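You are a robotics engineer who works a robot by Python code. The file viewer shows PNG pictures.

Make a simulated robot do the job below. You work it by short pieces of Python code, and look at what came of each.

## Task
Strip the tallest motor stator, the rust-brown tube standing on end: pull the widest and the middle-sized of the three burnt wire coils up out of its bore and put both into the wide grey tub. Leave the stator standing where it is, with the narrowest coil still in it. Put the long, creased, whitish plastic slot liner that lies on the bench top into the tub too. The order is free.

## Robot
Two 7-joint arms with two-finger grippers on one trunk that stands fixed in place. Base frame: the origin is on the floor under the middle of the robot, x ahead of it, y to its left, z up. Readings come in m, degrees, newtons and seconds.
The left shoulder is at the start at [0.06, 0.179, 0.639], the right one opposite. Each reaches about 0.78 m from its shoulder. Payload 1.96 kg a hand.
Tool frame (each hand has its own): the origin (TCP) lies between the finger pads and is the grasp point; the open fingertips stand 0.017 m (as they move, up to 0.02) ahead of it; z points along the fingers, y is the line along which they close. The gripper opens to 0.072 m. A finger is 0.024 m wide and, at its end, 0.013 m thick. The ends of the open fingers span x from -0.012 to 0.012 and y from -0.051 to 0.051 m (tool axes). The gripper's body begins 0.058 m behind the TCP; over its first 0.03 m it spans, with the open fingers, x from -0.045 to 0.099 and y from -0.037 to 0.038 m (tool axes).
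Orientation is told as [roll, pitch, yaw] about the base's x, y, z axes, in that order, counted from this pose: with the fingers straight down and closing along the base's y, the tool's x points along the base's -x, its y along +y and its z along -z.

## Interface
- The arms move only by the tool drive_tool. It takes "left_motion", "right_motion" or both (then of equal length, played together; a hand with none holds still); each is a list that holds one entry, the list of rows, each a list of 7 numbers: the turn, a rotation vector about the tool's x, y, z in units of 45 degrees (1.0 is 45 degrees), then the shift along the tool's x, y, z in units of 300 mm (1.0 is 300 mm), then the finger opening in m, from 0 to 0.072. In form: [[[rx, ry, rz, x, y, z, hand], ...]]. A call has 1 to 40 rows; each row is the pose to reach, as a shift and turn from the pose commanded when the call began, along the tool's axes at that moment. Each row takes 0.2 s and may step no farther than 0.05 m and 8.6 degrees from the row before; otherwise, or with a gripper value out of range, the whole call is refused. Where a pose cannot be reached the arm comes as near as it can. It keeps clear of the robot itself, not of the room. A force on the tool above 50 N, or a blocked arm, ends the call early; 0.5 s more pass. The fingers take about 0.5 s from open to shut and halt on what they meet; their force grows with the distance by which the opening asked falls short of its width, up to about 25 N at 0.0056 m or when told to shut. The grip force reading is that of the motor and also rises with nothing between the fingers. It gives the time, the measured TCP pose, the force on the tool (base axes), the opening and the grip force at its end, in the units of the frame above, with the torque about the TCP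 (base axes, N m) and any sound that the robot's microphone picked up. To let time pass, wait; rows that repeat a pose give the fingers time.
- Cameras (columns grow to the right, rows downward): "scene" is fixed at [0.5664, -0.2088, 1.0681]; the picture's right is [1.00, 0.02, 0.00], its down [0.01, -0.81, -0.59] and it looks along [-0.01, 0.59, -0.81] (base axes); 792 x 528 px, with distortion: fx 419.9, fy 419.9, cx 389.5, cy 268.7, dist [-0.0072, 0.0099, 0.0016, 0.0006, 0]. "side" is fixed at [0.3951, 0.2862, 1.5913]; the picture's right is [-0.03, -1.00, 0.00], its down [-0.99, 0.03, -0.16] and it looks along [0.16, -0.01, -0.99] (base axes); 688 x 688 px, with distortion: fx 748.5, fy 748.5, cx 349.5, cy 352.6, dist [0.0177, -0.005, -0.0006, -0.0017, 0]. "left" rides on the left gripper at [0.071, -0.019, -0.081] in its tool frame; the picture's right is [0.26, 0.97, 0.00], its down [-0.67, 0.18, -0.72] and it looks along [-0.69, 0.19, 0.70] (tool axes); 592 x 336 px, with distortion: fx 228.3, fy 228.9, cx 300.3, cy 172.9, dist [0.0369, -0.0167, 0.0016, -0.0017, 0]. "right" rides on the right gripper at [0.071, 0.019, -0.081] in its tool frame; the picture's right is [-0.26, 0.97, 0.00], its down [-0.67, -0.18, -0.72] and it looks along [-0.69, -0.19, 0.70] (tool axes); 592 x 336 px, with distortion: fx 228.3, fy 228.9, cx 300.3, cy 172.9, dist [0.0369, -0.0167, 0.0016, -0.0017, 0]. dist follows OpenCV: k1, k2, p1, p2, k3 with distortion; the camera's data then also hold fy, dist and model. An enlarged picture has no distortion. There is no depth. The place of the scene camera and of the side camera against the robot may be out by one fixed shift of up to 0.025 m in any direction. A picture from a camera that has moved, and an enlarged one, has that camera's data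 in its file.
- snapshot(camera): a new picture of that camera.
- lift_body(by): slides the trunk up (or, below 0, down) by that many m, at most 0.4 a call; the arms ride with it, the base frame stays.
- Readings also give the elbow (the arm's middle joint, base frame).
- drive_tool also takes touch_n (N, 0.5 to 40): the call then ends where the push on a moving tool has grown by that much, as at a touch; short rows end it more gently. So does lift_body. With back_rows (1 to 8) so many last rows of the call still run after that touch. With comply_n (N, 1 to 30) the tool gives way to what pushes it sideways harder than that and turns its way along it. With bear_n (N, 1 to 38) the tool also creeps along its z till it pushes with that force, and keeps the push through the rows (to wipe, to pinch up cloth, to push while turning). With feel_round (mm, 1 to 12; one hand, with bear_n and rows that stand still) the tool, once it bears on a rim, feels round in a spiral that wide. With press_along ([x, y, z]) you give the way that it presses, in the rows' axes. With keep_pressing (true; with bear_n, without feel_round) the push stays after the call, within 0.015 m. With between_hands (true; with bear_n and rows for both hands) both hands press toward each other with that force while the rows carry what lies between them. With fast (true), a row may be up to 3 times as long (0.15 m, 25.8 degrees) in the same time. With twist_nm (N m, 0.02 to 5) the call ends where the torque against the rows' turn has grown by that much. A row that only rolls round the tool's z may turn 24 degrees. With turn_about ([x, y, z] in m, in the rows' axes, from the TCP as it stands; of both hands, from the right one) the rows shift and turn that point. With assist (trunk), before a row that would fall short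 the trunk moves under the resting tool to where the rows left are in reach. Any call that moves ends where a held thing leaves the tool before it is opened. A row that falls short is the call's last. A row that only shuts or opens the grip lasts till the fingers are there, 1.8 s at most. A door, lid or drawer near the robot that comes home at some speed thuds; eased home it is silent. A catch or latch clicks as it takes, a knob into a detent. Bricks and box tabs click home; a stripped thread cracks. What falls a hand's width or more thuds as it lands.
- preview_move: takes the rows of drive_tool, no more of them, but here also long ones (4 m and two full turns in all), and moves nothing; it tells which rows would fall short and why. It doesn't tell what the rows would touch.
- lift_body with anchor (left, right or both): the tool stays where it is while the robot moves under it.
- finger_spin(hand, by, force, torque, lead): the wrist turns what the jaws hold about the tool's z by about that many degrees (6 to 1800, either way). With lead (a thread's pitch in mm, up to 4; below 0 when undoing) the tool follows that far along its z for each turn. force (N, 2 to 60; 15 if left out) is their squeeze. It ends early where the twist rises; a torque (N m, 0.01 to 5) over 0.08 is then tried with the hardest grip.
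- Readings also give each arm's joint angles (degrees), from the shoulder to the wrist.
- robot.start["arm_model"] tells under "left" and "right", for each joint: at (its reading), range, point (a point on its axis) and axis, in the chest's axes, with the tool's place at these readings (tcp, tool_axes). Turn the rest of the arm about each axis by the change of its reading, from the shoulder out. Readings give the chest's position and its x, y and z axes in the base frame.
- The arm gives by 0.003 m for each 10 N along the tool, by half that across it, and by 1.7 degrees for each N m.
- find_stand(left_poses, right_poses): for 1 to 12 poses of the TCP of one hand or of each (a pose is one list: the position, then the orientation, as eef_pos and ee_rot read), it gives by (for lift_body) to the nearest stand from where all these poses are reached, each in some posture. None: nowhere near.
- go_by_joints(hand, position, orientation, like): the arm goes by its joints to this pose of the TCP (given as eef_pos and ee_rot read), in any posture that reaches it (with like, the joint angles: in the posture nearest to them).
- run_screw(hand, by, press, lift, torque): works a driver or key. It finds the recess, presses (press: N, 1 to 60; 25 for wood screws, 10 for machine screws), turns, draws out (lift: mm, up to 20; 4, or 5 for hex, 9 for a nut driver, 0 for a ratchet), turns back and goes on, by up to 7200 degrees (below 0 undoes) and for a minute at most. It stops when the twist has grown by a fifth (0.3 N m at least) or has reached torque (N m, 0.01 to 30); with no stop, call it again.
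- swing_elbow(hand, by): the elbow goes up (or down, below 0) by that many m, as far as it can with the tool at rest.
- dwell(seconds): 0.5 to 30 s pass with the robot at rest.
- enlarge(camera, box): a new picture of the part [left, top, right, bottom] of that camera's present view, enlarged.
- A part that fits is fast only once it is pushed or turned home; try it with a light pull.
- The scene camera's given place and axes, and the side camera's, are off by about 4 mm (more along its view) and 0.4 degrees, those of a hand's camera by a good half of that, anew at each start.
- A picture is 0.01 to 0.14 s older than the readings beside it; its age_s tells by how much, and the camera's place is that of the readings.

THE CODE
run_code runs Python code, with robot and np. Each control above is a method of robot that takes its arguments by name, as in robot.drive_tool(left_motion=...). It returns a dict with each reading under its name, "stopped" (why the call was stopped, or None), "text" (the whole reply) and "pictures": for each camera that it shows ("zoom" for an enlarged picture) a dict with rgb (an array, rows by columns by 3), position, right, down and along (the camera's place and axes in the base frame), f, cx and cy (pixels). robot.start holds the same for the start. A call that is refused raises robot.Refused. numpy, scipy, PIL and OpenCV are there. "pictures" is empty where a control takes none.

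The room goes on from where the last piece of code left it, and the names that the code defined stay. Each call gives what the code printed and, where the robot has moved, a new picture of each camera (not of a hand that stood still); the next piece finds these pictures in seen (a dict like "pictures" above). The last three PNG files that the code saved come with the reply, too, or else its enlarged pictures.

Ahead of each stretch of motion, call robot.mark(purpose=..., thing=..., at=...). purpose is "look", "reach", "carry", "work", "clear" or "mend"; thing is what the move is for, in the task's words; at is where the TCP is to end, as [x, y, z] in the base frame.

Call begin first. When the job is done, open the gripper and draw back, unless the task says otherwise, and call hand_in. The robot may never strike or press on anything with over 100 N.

Request:
begin()

```text
The code runs in /workdir/runs/start0.
t: 0.0
left_eef_pos: [0.3497, 0.4524, 0.3889]
left_ee_rot: [-0.1, 0.1, 0.1]
left_force: [0.0, -0.6, 0.0]
left_moment: [0.0, 0.03, -0.02]
left_finger_gap: 0.072
left_gripper_force: 0.0
left_joint angles: [45.9, 40.0, 2.8, 107.4, -3.4, 32.7, -40.8]
left_elbow: [0.1994, 0.3211, 0.8216]
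right_eef_pos: [0.3986, 0.0513, 0.4254]
right_ee_rot: [-0.1, 0.1, 0.0]
right_force: [-0.7, 0.0, 0.6]
right_moment: [0.02, 0.01, 0.0]
right_finger_gap: 0.0719
right_gripper_force: 0.1
right_joint angles: [-32.5, 35.6, 1.9, 105.7, -1.8, 38.7, 35.4]
right_elbow: [0.2163, -0.0775, 0.8392]
trunk travel left (down, up): [-0.184, 0.806]
chest position: [0.001, 0.001, 0.6378]
chest axes: [[1.0, 0.0002, -0.0016], [-0.0002, 1.0, -0.0015], [0.0016, 0.0015, 1.0]]
at 0 s; pictures: scene, right, left, side
```

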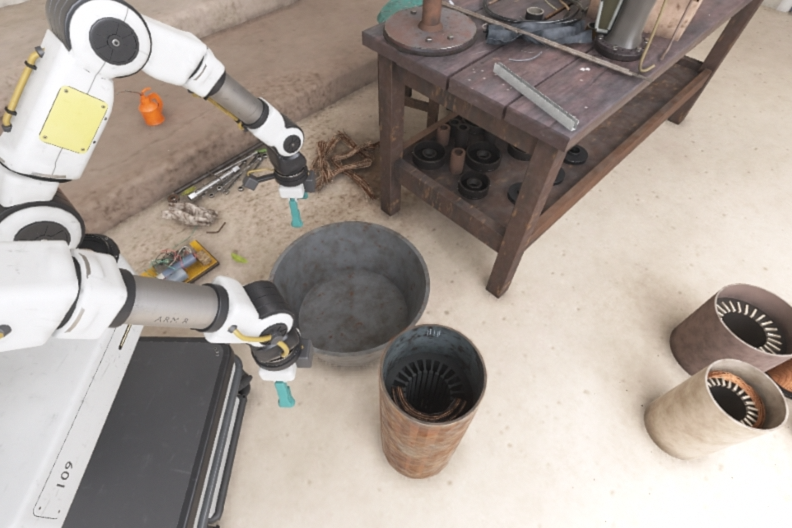

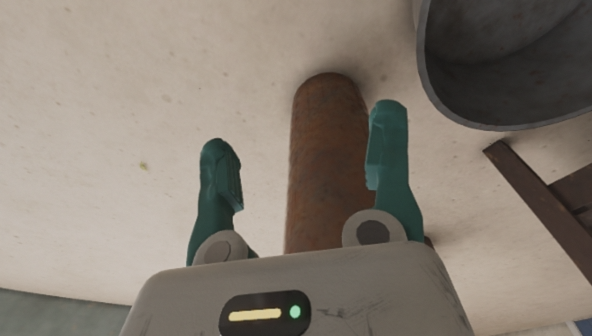

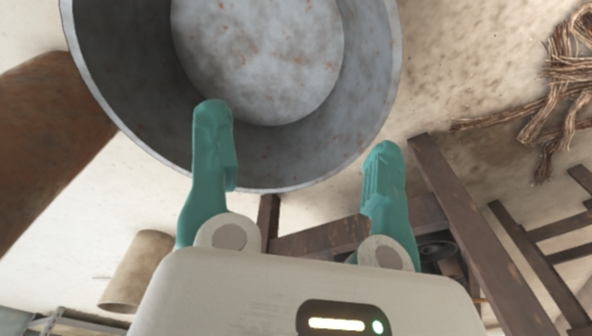

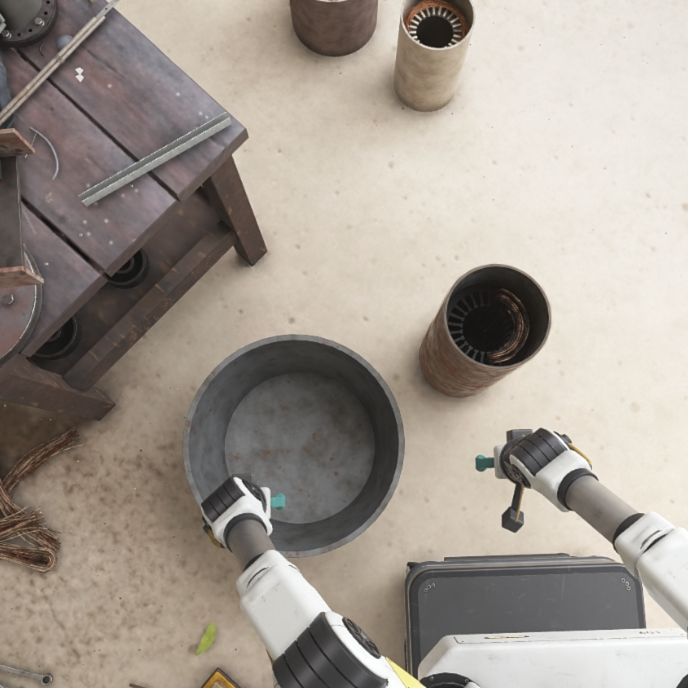

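```python
from PIL import Image
import cv2
print(robot.start.keys())
for k,v in robot.start['pictures'].items():
    print(k,{a:(b if a!='rgb' else b.shape) for a,b in v.items()})
z1=robot.enlarge(camera='scene',box=[370,315,500,445])
z2=robot.enlarge(camera='side',box=[435,255,560,380])
z3=robot.enlarge(camera='side',box=[60,70,260,270])
print(z1['text'])
print({a:(b if a!='rgb' else b.shape) for a,b in z1['pictures']['zoom'].items()})
print(robot.start['arm_model'])
```

```text
dict_keys(['stopped', 'text', 't', 'left_eef_pos', 'left_ee_rot', 'left_force', 'left_moment', 'left_finger_gap', 'left_gripper_force', 'left_joint angles', 'left_elbow', 'right_eef_pos', 'right_ee_rot', 'right_force', 'right_moment', 'right_finger_gap', 'right_gripper_force', 'right_joint angles', 'right_elbow', 'trunk travel left (down, up)', 'chest position', 'chest axes', 'pictures', 'arm_model'])
scene {'position': array([ 0.5664, -0.2088,  1.0681]), 'right': array([0.9999, 0.0168, 0.    ]), 'down': array([ 0.0136, -0.8108, -0.5852]), 'along': array([-0.0098,  0.5851, -0.8109]), 'f': 419.9, 'cx': 389.5, 'cy': 268.7, 'fy': 419.9, 'dist': array([-0.0072,  0.0099,  0.0016,  0.0006,  0.    ]), 'model': 'radial', 'age_s': 0.029, 'rgb': (528, 792, 3)}
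right {'position': array([0.3263, 0.071 , 0.5066]), 'right': array([ 0.2622,  0.965 , -0.0017]), 'down': array([ 0.6738, -0.1818,  0.7162]), 'along': array([ 0.6909, -0.189 , -0.6978]), 'f': 228.3, 'cx': 300.3, 'cy': 172.9, 'fy': 228.9, 'dist': array([ 0.0369, -0.0167,  0.0016, -0.0017,  0.    ]), 'model': 'radial', 'age_s': 0.025, 'rgb': (336, 592, 3)}
left {'position': array([0.278 , 0.4343, 0.4699]), 'right': array([-2.618e-01,  9.652e-01, -9.000e-04]), 'down': array([0.6747, 0.1837, 0.7149]), 'along': array([ 0.6901,  0.1865, -0.6992]), 'f': 228.3, 'cx': 300.3, 'cy': 172.9, 'fy': 228.9, 'dist': array([ 0.0369, -0.0167,  0.0016, -0.0017,  0.    ]), 'model': 'radial', 'age_s': 0.021, 'rgb': (336, 592, 3)}
side {'position': array([0.3951, 0.2862, 1.5913]), 'right': array([-0.0334, -0.9994,  0.    ]), 'down': array([-0.986 ,  0.033 , -0.1637]), 'along': array([ 0.1636, -0.0055, -0.9865]), 'f': 748.5, 'cx': 349.5, 'cy': 352.6, 'fy': 748.5, 'dist': array([ 0.0177, -0.005 , -0.0006, -0.0017,  0.    ]), 'model': 'radial', 'age_s': 0.032, 'rgb': (688, 688, 3)}
4.03 times; it has an f, cx and cy of its own
{'position': array([ 0.5664, -0.2088,  1.0681]), 'right': array([0.9999, 0.0168, 0.    ]), 'down': array([ 0.0136, -0.8108, -0.5852]), 'along': array([-0.0098,  0.5851, -0.8109]), 'f': 1692.7, 'cx': 212.6, 'cy': -186.4, 'age_s': 0.029, 'rgb': (524, 792, 3)}
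{'left': {'at': [45.86, 39.99, 2.84, 107.35, -3.38, 32.69, -40.82], 'range': [[-129.0, 129.0], [-18.0, 155.0], [-147.0, 147.0], [2.0, 147.0], [-164.0, 164.0], [-115.0, 55.0], [-172.0, 172.0]], 'point': [[0.0591, 0.1777, -0.0992], [0.059, 0.1776, 0.0008], [0.0951, 0.2148, 0.0629], [0.1991, 0.3196, 0.1858], [0.2608, 0.3756, 0.1204], [0.3482, 0.4512, -0.0585], [0.3484, 0.4513, -0.1284]], 'axis': [[-0.0016, -0.0015, 1.0], [-0.7176, 0.6964, -0.0001], [-0.4464, -0.4601, -0.7675], [-0.6903, 0.7229, -0.0319], [-0.4104, -0.3549, 0.84], [-0.6539, 0.7566, 0.0001], [-0.0022, -0.0021, 1.0]], 'slides': [False, False, False, False, False, False, False], 'tcp': [0.3486, 0.4516, -0.2464], 'tool_axes': [[-1.0, -0.0002, -0.0022], [-0.0002, 1.0, 0.0021], [0.0022, 0.0021, -1.0]]}, 'right': {'at': [-32.46, 35.56, 1.93, 105.7, -1.8, 38.73, 35.42], 'range': [[-129.0, 129.0], [-18.0, 155.0], [-147.0, 147.0], [2.0, 147.0], [-164.0, 164.0], [-115.0, 55.0], [-172.0, 172.0]], 'point': [[0.0591, -0.1794, -0.0998], [0.059, -0.1795, 0.0002], [0.0986, -0.1543, 0.0662], [0.2142, -0.0795, 0.2001], [0.2879, -0.0283, 0.1438], [0.3968, 0.0492, -0.0219], [0.397, 0.0494, -0.0919]], 'axis': [[0.0016, 0.0015, -1.0], [-0.5368, 0.8437, 0.0004], [0.4894, 0.3109, 0.8148], [-0.5596, 0.8285, 0.02], [0.5114, 0.3642, -0.7783], [-0.5799, 0.8147, 0.0002], [0.0022, 0.0018, -1.0]], 'slides': [False, False, False, False, False, False, False], 'tcp': [0.3972, 0.0496, -0.2099], 'tool_axes': [[-1.0, -0.0004, -0.0022], [-0.0004, 1.0, 0.0018], [0.0022, 0.0018, -1.0]]}}
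at 0 s; pictures: 002_zoom.png, 003_zoom.png, 004_zoom.png
```

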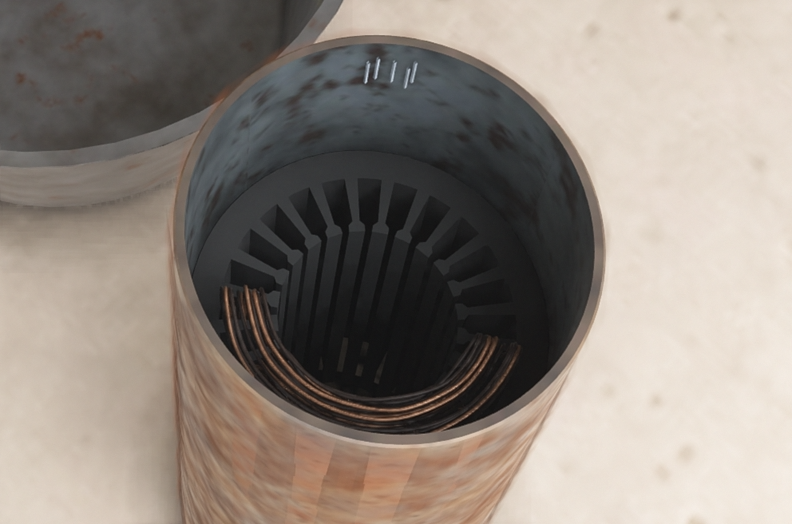

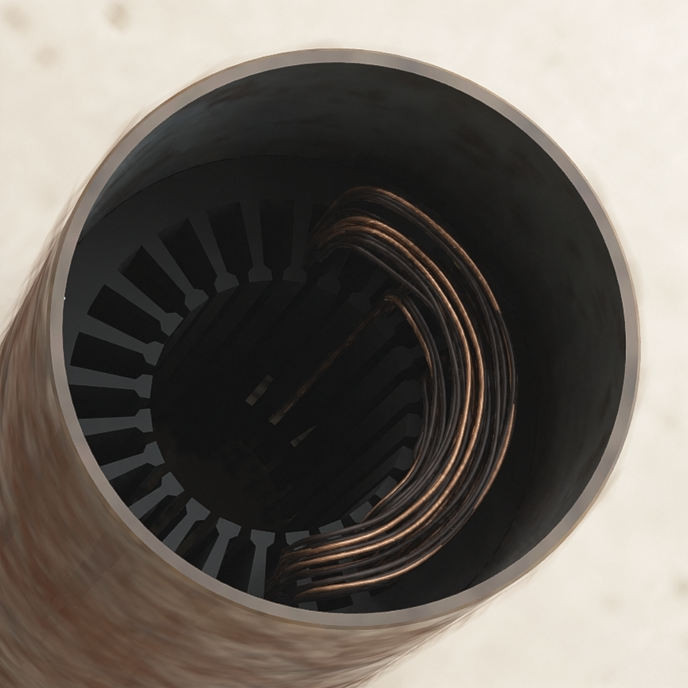

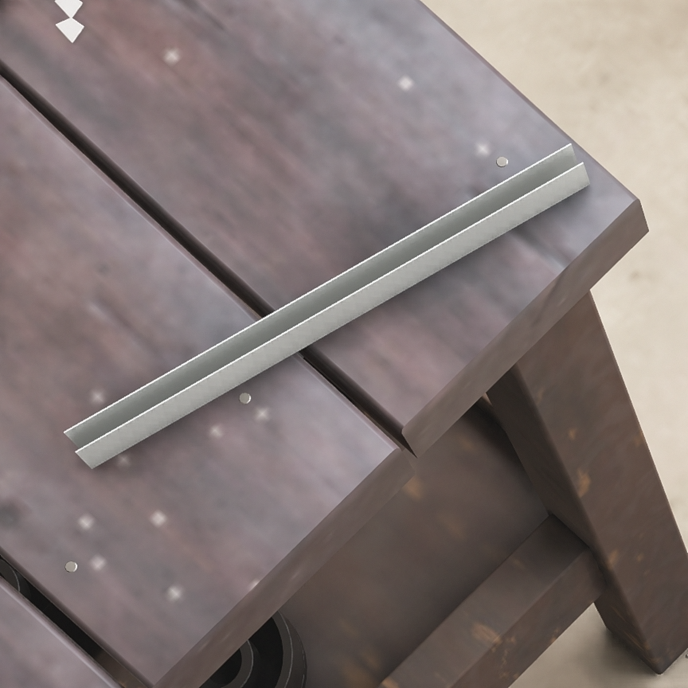

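```python
S0=robot.start['pictures']
Z1=z1['pictures']['zoom'];Z2=z2['pictures']['zoom'];Z3=z3['pictures']['zoom']
def ray(c,u,v):
    fx=c['f'];fy=c.get('fy',fx)
    if 'dist' in c and c['dist'] is not None:
        K=np.array([[fx,0,c['cx']],[0,fy,c['cy']],[0,0,1.]])
        p=cv2.undistortPoints(np.array([[[u,v]]],float),K,np.array(c['dist'],float))[0,0]
    else:
        p=[(u-c['cx'])/fx,(v-c['cy'])/fy]
    d=np.array(c['along'])+p[0]*np.array(c['right'])+p[1]*np.array(c['down'])
    return np.array(c['position'],float),d/np.linalg.norm(d)
def proj(c,P):
    P=np.atleast_2d(P)-np.array(c['position'])
    x=P@np.array(c['right']);y=P@np.array(c['down']);z=P@np.array(c['along'])
    x=x/z;y=y/z
    if 'dist' in c and c['dist'] is not None:
        k1,k2,p1,p2,k3=c['dist'];r2=x*x+y*y;k=1+k1*r2+k2*r2*r2+k3*r2**3
        x,y=x*k+2*p1*x*y+p2*(r2+2*x*x),y*k+p1*(r2+2*y*y)+2*p2*x*y
    return np.c_[c['cx']+c['f']*x,c['cy']+c.get('fy',c['f'])*y]
def onz(c,u,v,z):
    o,d=ray(c,u,v);return o+d*(z-o[2])/d[2]
def tri(*obs):
    A=np.zeros((3,3));b=np.zeros(3);rs=[]
    for c,u,v in obs:
        o,d=ray(c,u,v);M=np.eye(3)-np.outer(d,d);A+=M;b+=M@o;rs.append((o,M))
    P=np.linalg.solve(A,b)
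    return P,[float(np.linalg.norm(M@(P-o))) for o,M in rs]
def gam(rgb,g=0.5):
    return (255*(rgb/255.)**g).astype(np.uint8)
a=robot.enlarge(camera='scene',box=[385,360,475,430])['pictures']['zoom']
b=robot.enlarge(camera='side',box=[460,280,545,365])['pictures']['zoom']
c=robot.enlarge(camera='scene',box=[480,45,600,145])['pictures']['zoom']
ZA,ZB,ZC=a,b,c
Image.fromarray(gam(a['rgb'])).save('a.png');Image.fromarray(gam(b['rgb'])).save('b.png');Image.fromarray(c['rgb']).save('c.png')
from scipy.optimize import least_squares
def fitcirc(obs,x0):
    def res(x):
        r=[]
        for c,pts in obs:
            for u,v in pts:
                P=onz(c,u,v,x[2]); r.append(np.hypot(P[0]-x[0],P[1]-x[1])-x[3])
        return r
    s=least_squares(res,x0);return s.x,np.round(s.fun,4)
p1=[(375,35),(173,220),(607,250),(400,444),(520,88),(250,80),(230,366),(555,377)]
p2=[(340,48),(49,320),(640,340),(355,628),(556,140),(133,137),(138,535),(565,540)]
print(fitcirc([(Z1,p1),(Z2,p2)],[0.6,0.05,0.35,0.09]))
```

```text
(array([0.63266508, 0.04568163, 0.44652448, 0.08302556]), array([-0.0007,  0.0028, -0.0023, -0.0007, -0.0037, -0.0002,  0.0011,
       -0.0031,  0.0039,  0.002 , -0.    , -0.0016,  0.0027,  0.0019,
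       -0.0009, -0.0012]))
at 0 s; pictures: a.png, b.png, c.png
```

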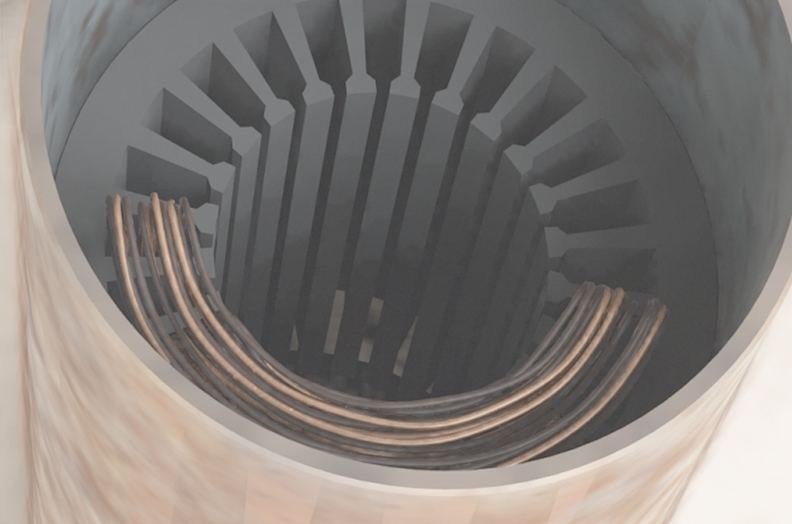

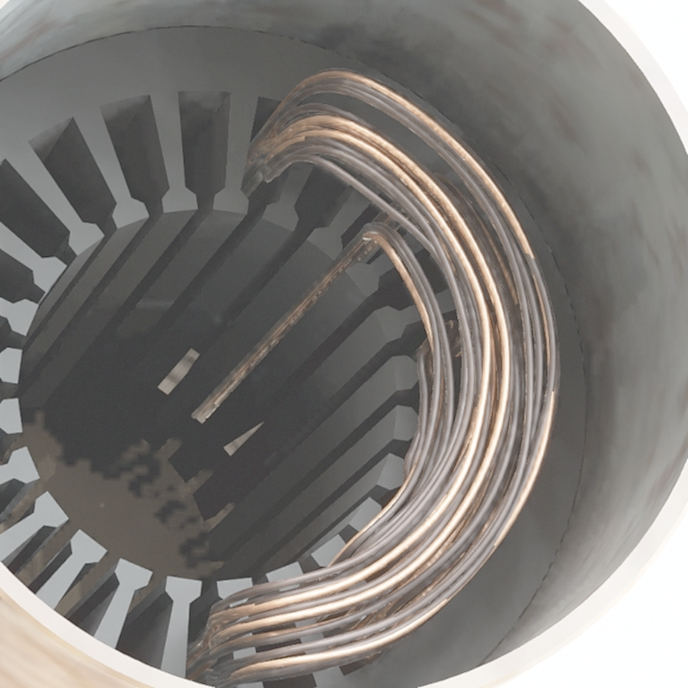

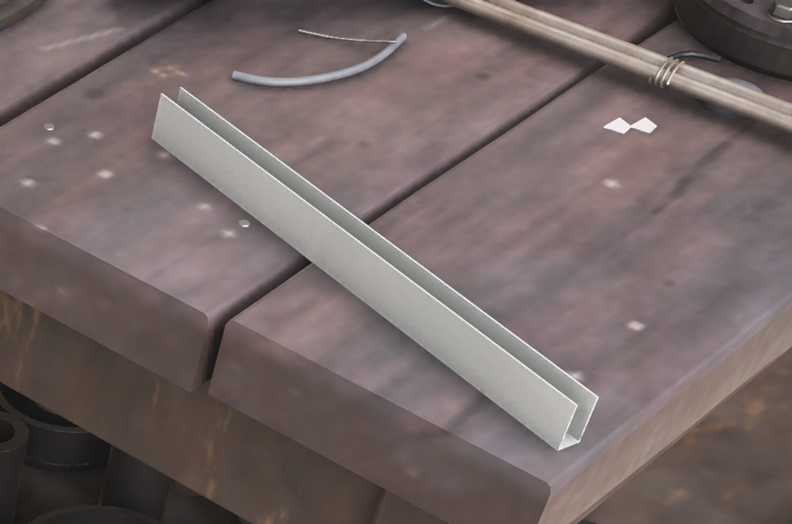

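```python
st=robot.start
out=[]
F={}
for cam,hand,box in [('scene','right',[255,360,315,420]),('scene','left',[268,180,328,240]),('side','right',[460,435,520,495]),('side','left',[248,472,308,532])]:
    z=robot.enlarge(camera=cam,box=box)['pictures']['zoom'];F[cam,hand]=z
    im=z['rgb'].copy()
    p=np.array(st[hand+'_eef_pos'])
    for s in (1,-1):
        for dx in (-.012,.012):
            for dy in (.036,.049):
                q=proj(z,p+[dx,s*dy,-0.017])[0]
                cv2.circle(im,tuple(int(round(t)) for t in q),3,(255,0,0),-1)
    out.append(im);print(im.shape)
Image.fromarray(np.vstack(out[:2])).save('a.png');Image.fromarray(np.hstack(out[2:])).save('b.png')
```

```text
(524, 792, 3)
(524, 792, 3)
(688, 688, 3)
(688, 688, 3)
at 0 s; pictures: a.png, b.png
```

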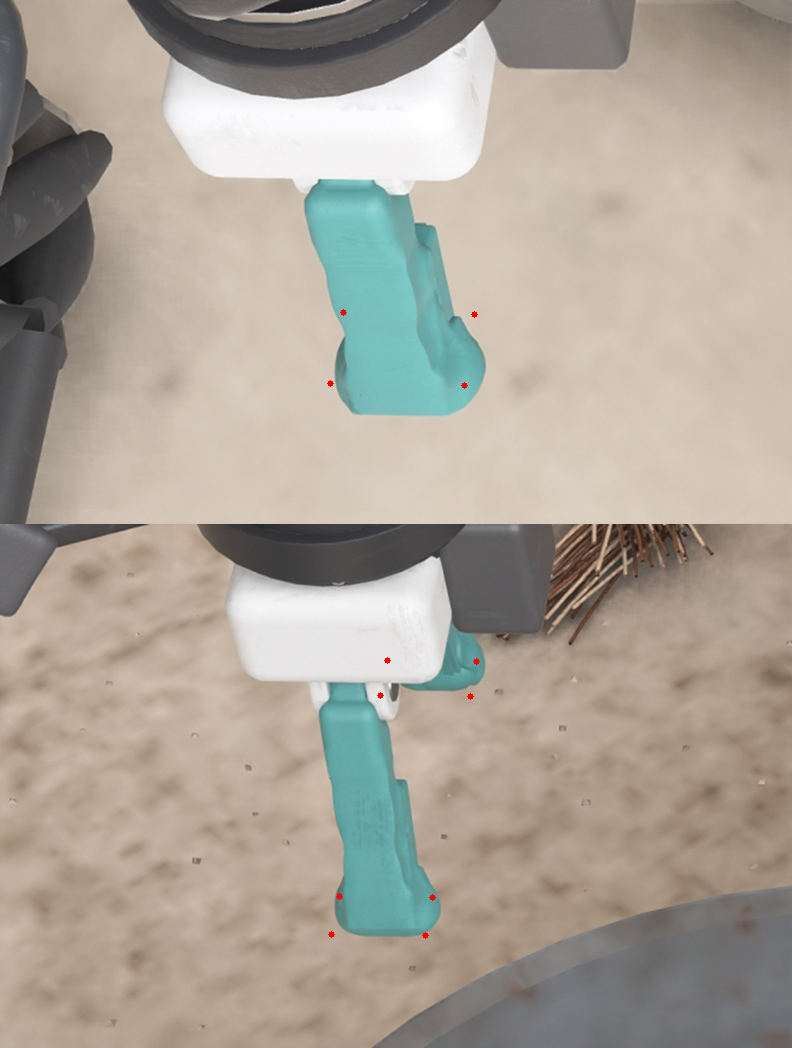

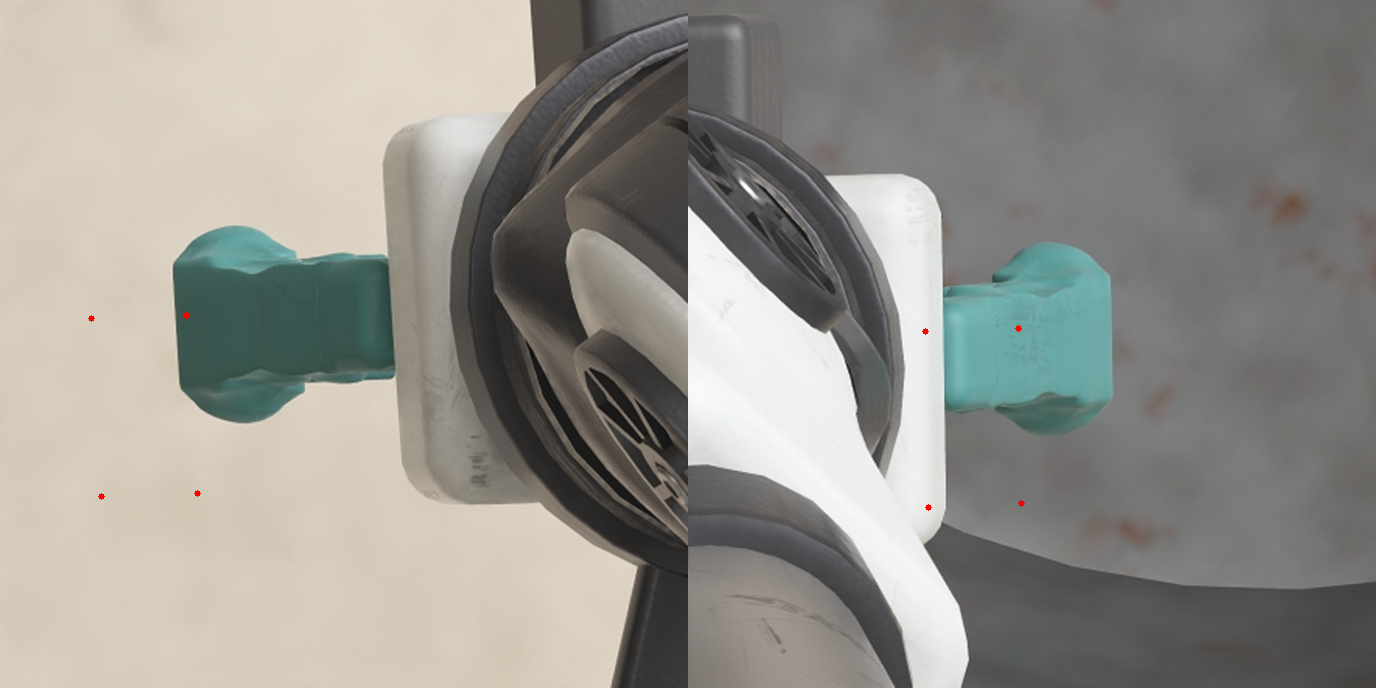

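```python
from scipy.spatial.transform import Rotation as Rot
E={}
E['sleg']=robot.enlarge(camera='scene',box=[470,255,530,305])['pictures']['zoom']
E['dleg']=robot.enlarge(camera='side',box=[220,220,280,280])['pictures']['zoom']
E['sfl']=robot.enlarge(camera='scene',box=[160,190,280,290])['pictures']['zoom']
E['dfl']=robot.enlarge(camera='side',box=[150,588,250,688])['pictures']['zoom']
def hs(*ims):
    h=max(i.shape[0] for i in ims)
    return np.hstack([np.pad(i,((0,h-i.shape[0]),(0,0),(0,0))) for i in ims])
Image.fromarray(hs(E['sleg']['rgb'],E['dleg']['rgb'])).save('a.png')
Image.fromarray(hs(E['sfl']['rgb'],E['dfl']['rgb'])).save('b.png')
Image.fromarray(np.vstack([cv2.resize(gam(S0[k]['rgb'],.7),None,fx=2,fy=2,interpolation=cv2.INTER_CUBIC) for k in ('right','left')])).save('c.png')
```

```text
at 0 s; pictures: a.png, b.png, c.png
```

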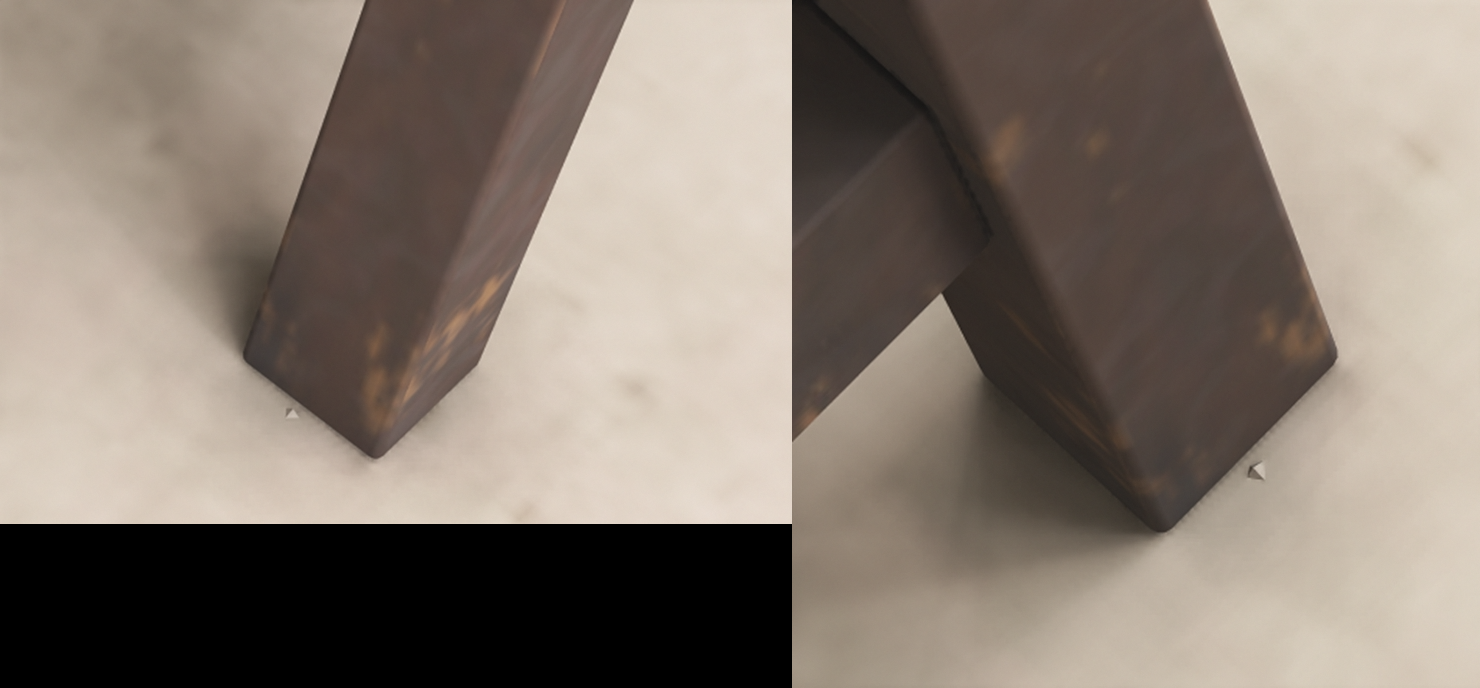

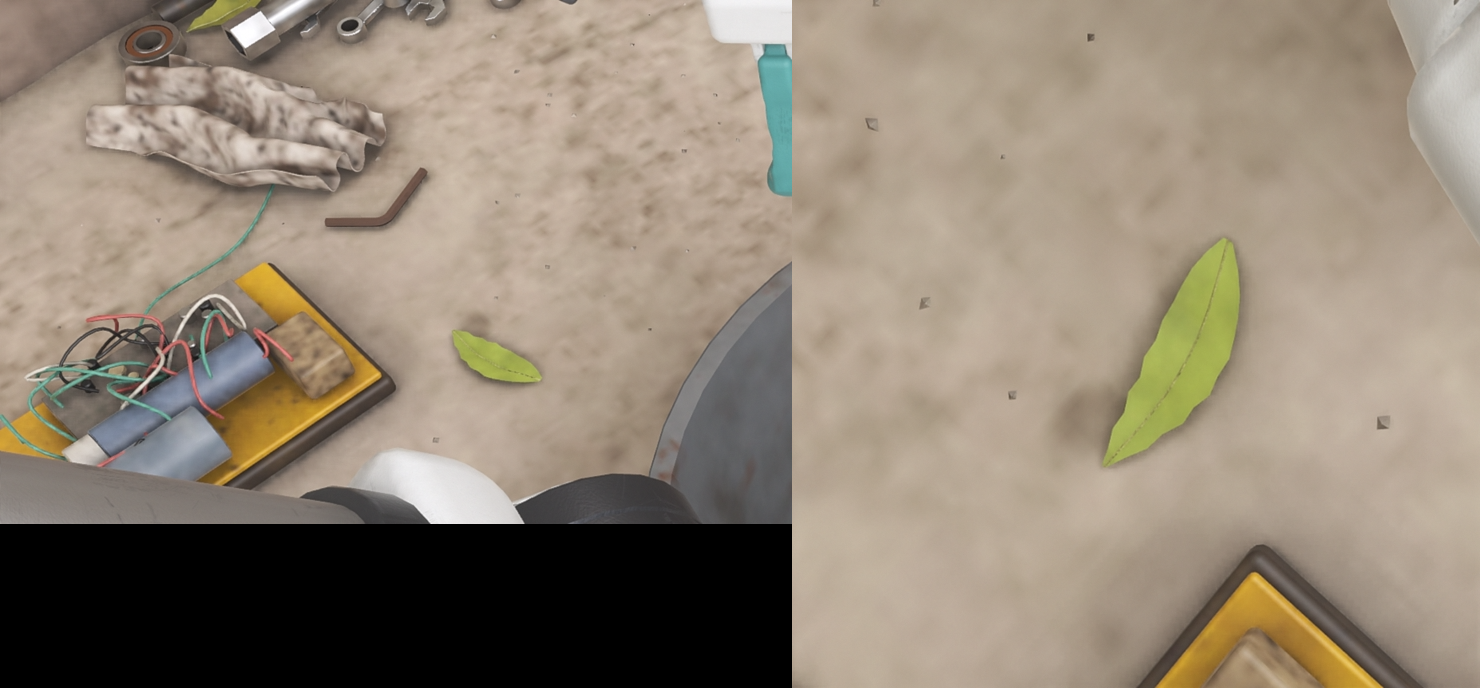

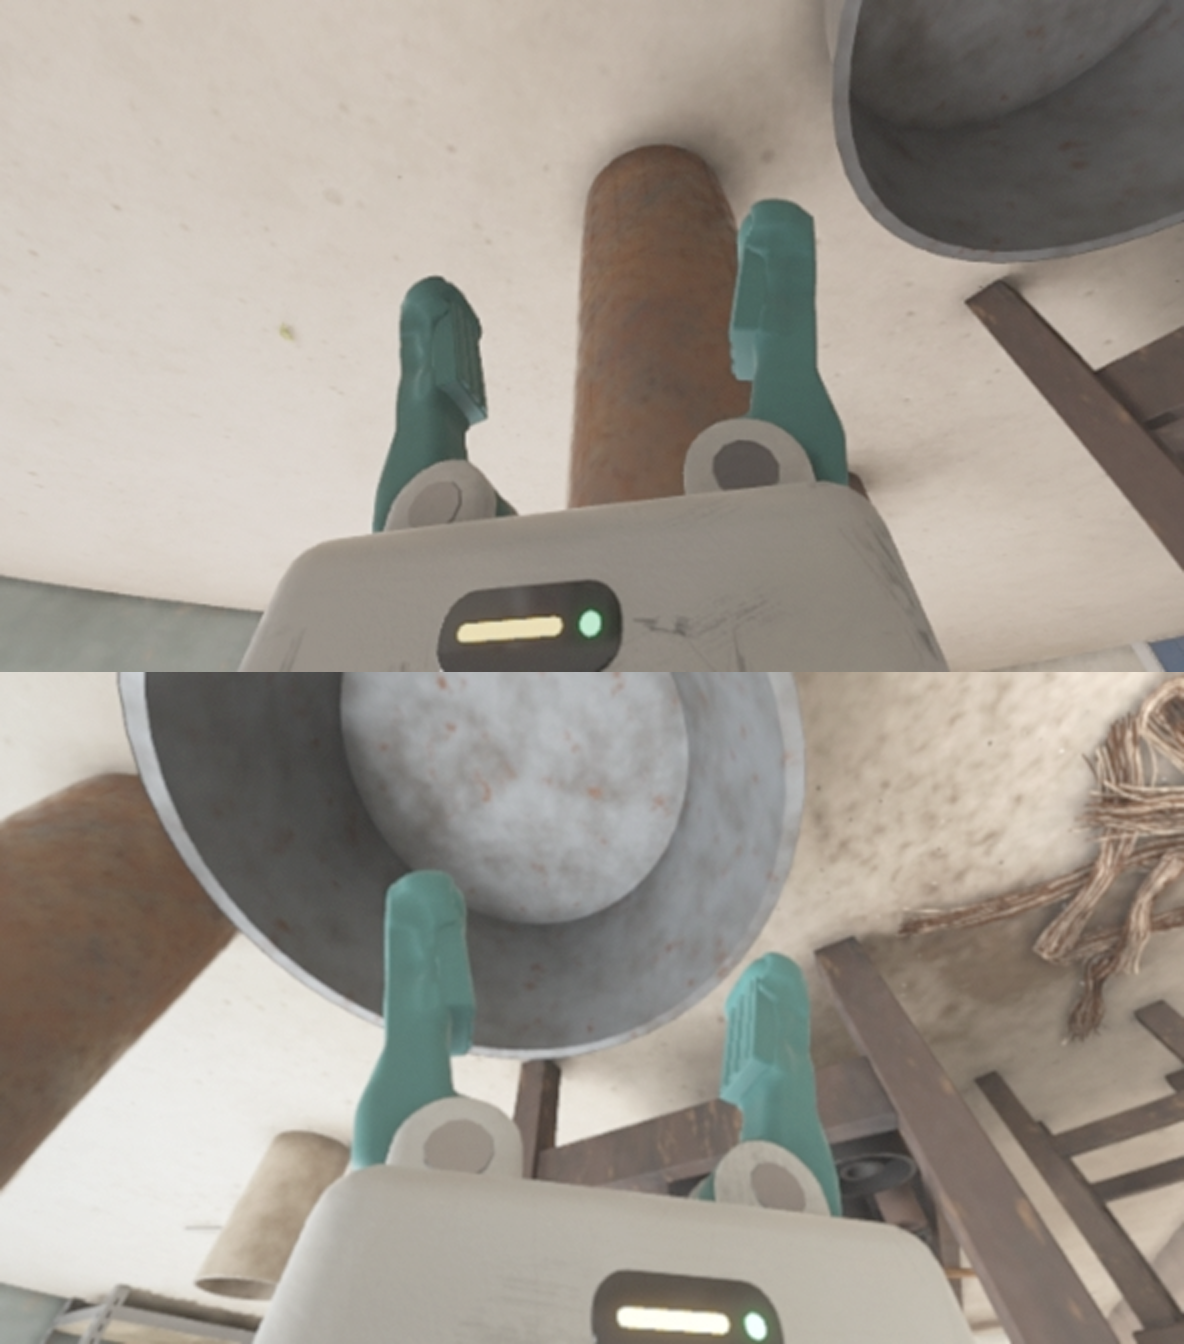

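```python
def corr(c,x):
    R=Rot.from_rotvec(x[3:6]).as_matrix();d=dict(c)
    d['position']=np.array(c['position'])+x[:3]
    for k in('right','down','along'):d[k]=R@np.array(c[k])
    return d
pairs=[(E['sleg'],(292,413),E['dleg'],(465,471),0.002),(E['sleg'],(243,357),E['dleg'],(371,533),0),(E['sleg'],(376,459),E['dleg'],(546,357),0),
(E['sfl'],(542,378),E['dfl'],(436,239),None),(E['sfl'],(453,331),E['dfl'],(312,467),None),(E['sfl'],(436,440),E['dfl'],(592,422),0.002),
(ZC,(161,93),Z3,(75,451),None),(ZC,(181,87),Z3,(64,432),None),(ZC,(152,139),Z3,(92,469),None),(ZC,(577,404),Z3,(583,162),None),(ZC,(598,397),Z3,(571,144),None),(ZC,(559,450),Z3,(590,184),None),
(ZC,(244,223),Z3,(245,398),None),(ZC,(49,127),Z3,(71,567),None)]
pr=np.array(st['right_eef_pos']);pl=np.array(st['left_eef_pos'])
def perp(c,uv,P):
    o,d=ray(c,*uv);w=P-o;return w-d*(d@w)
def res(x):
    sh=x[12:15];xs=np.r_[x[:3]+sh,x[3:6]];xd=np.r_[x[6:9]+sh,x[9:12]];yo,zo=x[15:17];r=[]
    r+=list(x[:3]/.004)+list(x[6:9]/.004)+list(x[3:6]/.006)+list(x[9:12]/.006)+list(sh/.014)+[(yo-.050)/.001,(zo-.014)/.003]
    for a,u,b,v,z in pairs:
        a=corr(a,xs);b=corr(b,xd);P,e=tri((a,*u),(b,*v))
        r+=list(perp(a,u,P)/.0005)
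        if z is not None:r.append((P[2]-z)/.0015)
    r+=list(perp(corr(F['side','right'],xd),(177,325),pr+[0,yo,-zo])/.001)
    r+=list(perp(corr(F['side','left'],xd),(423,337),pl+[0,-yo,-zo])/.001)
    r+=list(perp(corr(F['scene','right'],xs),(401,414),pr+[0,-yo,-zo])/.001)
    r+=list(perp(corr(F['scene','left'],xs),(385,411),pl+[0,-yo,-zo])/.001)
    return np.array(r)
s=least_squares(res,np.r_[np.zeros(15),.05,.014],x_scale=.003)
print(np.round(s.x,4),np.round(s.fun,1))
XS=np.r_[s.x[:3]+s.x[12:15],s.x[3:6]];XD=np.r_[s.x[6:9]+s.x[12:15],s.x[9:12]]
cs=lambda c:corr(c,XS);cd=lambda c:corr(c,XD)
for a,u,b,v,z in pairs: print(np.round(tri((cs(a),*u),(cd(b),*v))[0],4))
print('rim',fitcirc([(cs(Z1),p1),(cd(Z2),p2)],[0.6,0.05,0.35,0.09]))
print('tub',fitcirc([(cs(S0['scene']),[(352,221),(430,280),(345,356),(272,272),(405,238),(300,237),(405,333)]),(cd(S0['side']),[(295,335),(405,445),(184,445),(300,557),(373,367),(216,367),(373,524)])],[0.45,0.35,0.2,0.2]))
print('tub bottom',fitcirc([(cs(S0['scene']),[(355,268),(409,310),(299,312)]),(cd(S0['side']),[(300,373),(375,448),(225,448),(302,524)])],[0.45,0.35,0.0,0.2]))
print('bore',fitcirc([(cs(ZA),[(365,93),(405,96),(492,136),(545,233),(283,115),(228,195)]),(cd(ZB),[(180,210),(230,211),(330,252),(415,375),(85,252),(20,362),(185,578),(325,540)])],[0.62,0.05,0.35,0.04]))
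print('core outer',fitcirc([(cs(ZA),[(718,290),(690,150),(620,55),(110,70)]),(cd(ZB),[(180,27),(60,50),(583,420),(550,570)])],[0.62,0.05,0.35,0.08]))
```

```text
[-0.0005 -0.0017  0.0014  0.0021 -0.0015  0.0005  0.0001  0.0022 -0.0019
  0.0025  0.0054  0.001  -0.0043  0.0065 -0.0059  0.0507  0.0124] [-0.1 -0.4  0.4  0.   0.5 -0.5  0.4 -0.2  0.1  0.4  0.9  0.2 -0.3  0.5
 -0.4  0.7 -0.5  0.2  0.   0.1 -1.5  0.3  0.   0.1  0.9  0.2  0.   0.1
  0.7 -0.5 -0.2  0.1 -0.1 -0.   0.   0.3  0.1 -0.  -0.3  0.5 -0.   0.2
  0.1 -0.   0.  -0.2  0.  -0.1  0.2 -0.   0.1 -0.1  0.  -0.1 -0.4  0.1
 -0.2  0.1 -0.   0.  -0.3  0.  -0.1 -0.1 -0.3  0.1  0.3  0.6  0.   0.1
  0.2  0.  -0.3 -0.5 -0.3]
[ 8.532e-01  4.776e-01 -3.000e-04]
[0.8411 0.4954 0.0014]
[0.8748 0.4617 0.0011]
[0.1022 0.5818 0.0038]
[0.039  0.6185 0.0015]
[0.0487 0.5367 0.0016]
[0.7638 0.6455 0.617 ]
[0.772 0.65  0.617]
[0.7636 0.6454 0.5983]
[0.8781 0.4456 0.617 ]
[0.8864 0.4504 0.6164]
[0.8782 0.4457 0.5986]
[0.791  0.5845 0.599 ]
[0.7231 0.6526 0.5989]
rim (array([0.62679689, 0.05645011, 0.43038208, 0.0840294 ]), array([ 0.0004,  0.0003,  0.0014, -0.0005, -0.0005, -0.0013, -0.0009,
       -0.0006,  0.0002,  0.0008, -0.0001,  0.0009,  0.0003, -0.0011,
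        0.0001,  0.0008]))
tub (array([0.44884519, 0.39926239, 0.17532385, 0.20601315]), array([ 0.0005,  0.0015, -0.    , -0.0023, -0.001 , -0.0004, -0.0023,
       -0.0007,  0.0008, -0.0003,  0.0008, -0.0002,  0.0018,  0.0019]))
tub bottom (array([0.44864129, 0.39992709, 0.01425152, 0.15678033]), array([ 0.0007,  0.0037, -0.001 , -0.0032, -0.0003, -0.0013,  0.0014]))
bore (array([0.62652793, 0.05596157, 0.32701165, 0.0401204 ]), array([-0.0001, -0.0001,  0.0008, -0.0001,  0.0006, -0.0016, -0.0006,
       -0.001 , -0.0008,  0.0026, -0.0002,  0.0011,  0.0005, -0.0011]))
core outer (array([0.6271297 , 0.05665745, 0.32413776, 0.07988786]), array([-0.    ,  0.001 , -0.    , -0.0003, -0.0007, -0.0002, -0.0006,
        0.0008]))
at 0 s; pictures: none, as the robot has not moved
```

```python
from scipy.interpolate import splprep,splev
C=np.array([0.6268,0.0563])
def dense(p,n=300):
    t,u=splprep(np.array(p,float).T,s=0,k=min(3,len(p)-1));return np.array(splev(np.linspace(0,1,n),t)).T
def curve(ca,pa,cb,pb):
    A=dense(pa)
    for q in dense(pb,16):
        rs=[tri((ca,*a),(cb,*q)) for a in A]
        e=np.array([r[1][0] for r in rs]);o=[]
        for i in range(len(e)):
            if e[i]<.001 and e[i]<=e[max(i-1,0)] and e[i]<=e[min(i+1,len(e)-1)]:
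                P=rs[i][0];o.append((np.round(P,4).tolist(),'r %.4f'%np.hypot(*(P[:2]-C)),'a %.0f'%np.degrees(np.arctan2(P[1]-C[1],P[0]-C[0]))))
        print(np.round(q),o)
curve(cs(ZA),[(155,197),(175,270),(230,360),(330,428),(400,440),(480,425),(560,375),(620,292)],cd(ZB),[(320,120),(400,160),(470,250),(505,350),(490,460),(430,545),(340,600),(215,632)])
print()
curve(cs(ZA),[(500,466),(570,430),(630,365),(664,308)],cd(ZB),[(340,72),(410,105),(480,175),(530,255)])
a=robot.enlarge(camera='side',box=[485,285,540,330])['pictures']['zoom']
b=robot.enlarge(camera='side',box=[480,320,535,370])['pictures']['zoom']
Image.fromarray(hs(gam(a['rgb'],.45),gam(b['rgb'],.45))).save('a.png')
a2=robot.enlarge(camera='scene',box=[385,378,425,418])['pictures']['zoom']
b2=robot.enlarge(camera='scene',box=[435,388,475,424])['pictures']['zoom']
Image.fromarray(hs(gam(a2['rgb'],.45),gam(b2['rgb'],.45))).save('b.png')
```

```text
[320. 120.] [([0.6773, 0.0361, 0.3569], 'r 0.0544', 'a -22')]
[368. 138.] [([0.672, 0.0274, 0.362], 'r 0.0536', 'a -33')]
[409. 168.] [([0.6653, 0.0196, 0.3623], 'r 0.0532', 'a -44')]
[442. 206.] [([0.6574, 0.013, 0.3614], 'r 0.0530', 'a -55')]
[469. 249.] [([0.6483, 0.0079, 0.3607], 'r 0.0530', 'a -66')]
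[491. 295.] [([0.6383, 0.0041, 0.3608], 'r 0.0534', 'a -78')]
[504. 344.] [([0.6277, 0.0023, 0.3616], 'r 0.0540', 'a -89')]
[506. 395.] [([0.6171, 0.0029, 0.3621], 'r 0.0543', 'a -100')]
[495. 445.] [([0.6067, 0.0059, 0.3628], 'r 0.0543', 'a -112')]
[474. 492.] [([0.5969, 0.0112, 0.3642], 'r 0.0541', 'a -124')]
[443. 532.] [([0.5884, 0.0185, 0.3659], 'r 0.0539', 'a -135')]
[405. 565.] [([0.5816, 0.0271, 0.3679], 'r 0.0538', 'a -147')]
[361. 591.] [([0.572, 0.0427, 0.3976], 'r 0.0565', 'a -166'), ([0.5758, 0.0376, 0.3736], 'r 0.0544', 'a -160')]
[314. 610.] [([0.5729, 0.047, 0.3709], 'r 0.0547', 'a -170')]
[264. 623.] [([0.5732, 0.0536, 0.3528], 'r 0.0536', 'a -177')]
[215. 632.] [([0.5732, 0.0613, 0.3401], 'r 0.0538', 'a 175'), ([0.575, 0.0591, 0.328], 'r 0.0519', 'a 177')]

[340.  72.] [([0.6866, 0.032, 0.3604], 'r 0.0645', 'a -22')]
[358.  77.] [([0.6847, 0.029, 0.3626], 'r 0.0641', 'a -25')]
[374.  84.] [([0.6828, 0.0259, 0.364], 'r 0.0637', 'a -28')]
[390.  93.] [([0.6808, 0.0229, 0.3649], 'r 0.0635', 'a -32')]
[406. 102.] [([0.6787, 0.0199, 0.365], 'r 0.0634', 'a -35')]
[420. 113.] [([0.6764, 0.017, 0.3646], 'r 0.0633', 'a -38')]
[434. 124.] [([0.674, 0.0142, 0.3642], 'r 0.0632', 'a -42')]
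[447. 137.] [([0.6714, 0.0115, 0.3635], 'r 0.0632', 'a -45')]
[460. 150.] [([0.6687, 0.009, 0.3627], 'r 0.0632', 'a -48')]
[471. 164.] [([0.6658, 0.0066, 0.3621], 'r 0.0632', 'a -52')]
[482. 178.] [([0.6628, 0.0044, 0.3616], 'r 0.0632', 'a -55')]
[493. 193.] [([0.6596, 0.0023, 0.3612], 'r 0.0632', 'a -59')]
[503. 208.] [([0.6564, 0.0005, 0.3613], 'r 0.0632', 'a -62')]
[513. 224.] [([0.653, -0.0011, 0.3616], 'r 0.0631', 'a -65')]
[522. 239.] [([0.6496, -0.0026, 0.3623], 'r 0.0631', 'a -69')]
[530. 255.] [([0.6468, -0.0037, 0.3636], 'r 0.0632', 'a -72')]
at 0 s; pictures: a.png, b.png
```

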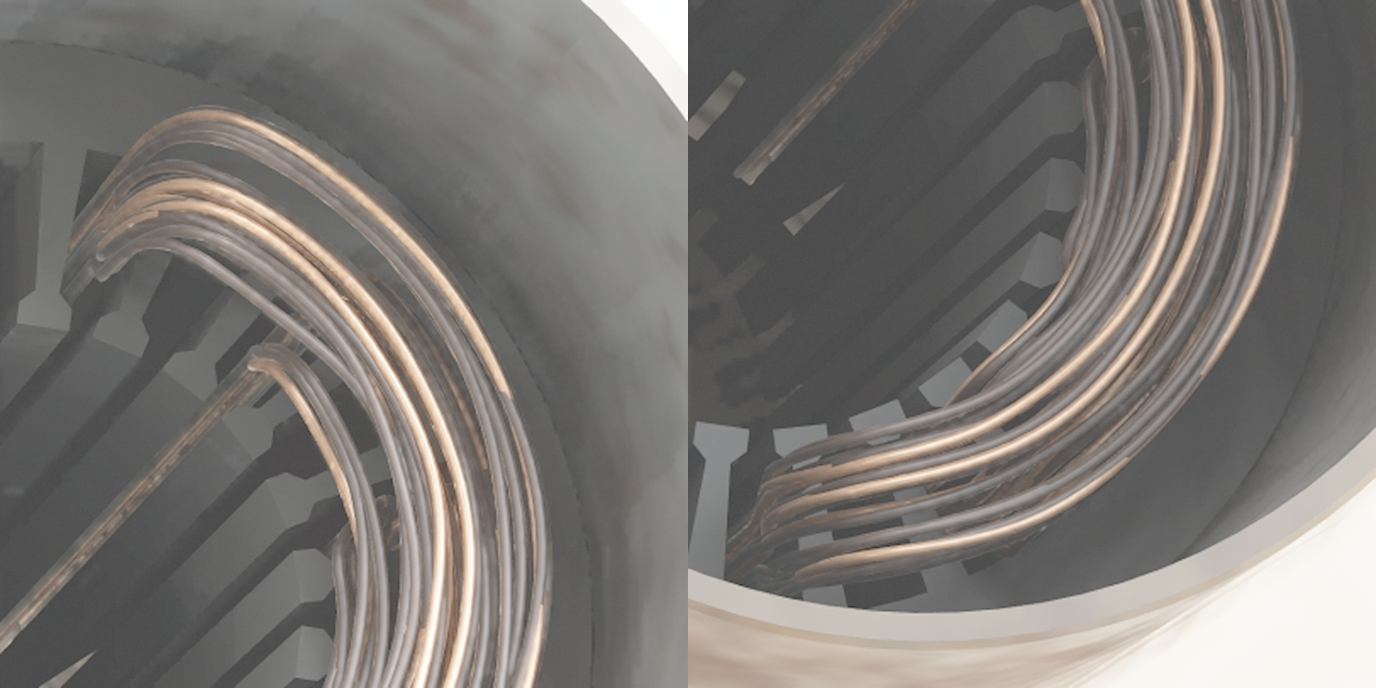

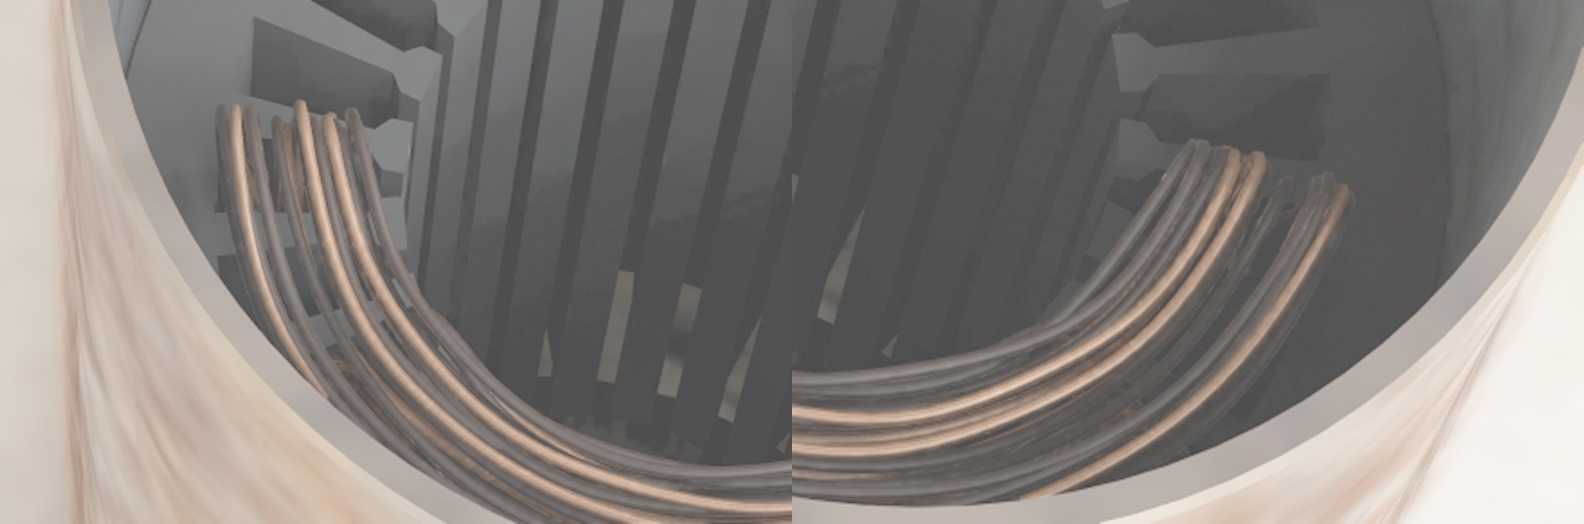

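```python
R0=np.diag([-1.,1,-1])
def Rm(rpy): return Rot.from_euler('xyz',rpy,degrees=True).as_matrix()@R0
def rpy_of(R): return Rot.from_matrix(R@R0.T).as_euler('xyz',degrees=True)
def rect(c,O,U,V,ur,vr,ppm=8000,g=1,grid=.01):
    us=np.arange(ur[0],ur[1],1/ppm);vs=np.arange(vr[0],vr[1],1/ppm)
    uu,vv=np.meshgrid(us,vs);P=np.array(O)+uu[...,None]*np.array(U)+vv[...,None]*np.array(V)
    q=proj(c,P.reshape(-1,3)).reshape(len(vs),len(us),2).astype(np.float32)
    im=cv2.remap(gam(c['rgb'],g),q[...,0],q[...,1],cv2.INTER_CUBIC)
    if grid:
        ov=im.copy()
        for k in range(int(np.ceil(ur[0]/grid)),int(ur[1]/grid)+1):
            x=int((k*grid-ur[0])*ppm);cv2.line(ov,(x,0),(x,im.shape[0]),(255,255,0),1);cv2.putText(im,'%d'%round(k*grid*1000),(x+2,12),0,.4,(255,0,0),1);cv2.putText(ov,'%d'%round(k*grid*1000),(x+2,12),0,.4,(255,0,0),1)
        for k in range(int(np.ceil(vr[0]/grid)),int(vr[1]/grid)+1):
            y=int((k*grid-vr[0])*ppm);cv2.line(ov,(0,y),(im.shape[1],y),(255,255,0),1);cv2.putText(im,'%d'%round(k*grid*1000),(2,y-2),0,.4,(255,0,0),1);cv2.putText(ov,'%d'%round(k*grid*1000),(2,y-2),0,.4,(255,0,0),1)
        im=cv2.addWeighted(im,.7,ov,.3,0)
    return im
h=robot.enlarge(camera='right',box=[100,80,500,336])['pictures']['zoom']
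Rr=Rm(st['right_ee_rot'])
i1=rect(h,pr+Rr[:,0]*.008,Rr[:,1],Rr[:,2],(-.06,.06),(-.09,.03),6000,.7)
i2=rect(h,pr+Rr[:,0]*.025,Rr[:,1],Rr[:,2],(-.06,.06),(-.09,.03),6000,.7)
Image.fromarray(hs(i1,i2)).save('a.png')
g1=robot.enlarge(camera='scene',box=[190,265,340,415])['pictures']['zoom']
g2=robot.enlarge(camera='side',box=[465,415,600,550])['pictures']['zoom']
g3=robot.enlarge(camera='scene',box=[225,100,345,235])['pictures']['zoom']
g4=robot.enlarge(camera='side',box=[185,455,300,570])['pictures']['zoom']
Image.fromarray(hs(g1['rgb'],g2['rgb'])).save('b.png')
Image.fromarray(hs(g3['rgb'],g4['rgb'])).save('c.png')
```

```text
at 0 s; pictures: a.png, b.png, c.png
```

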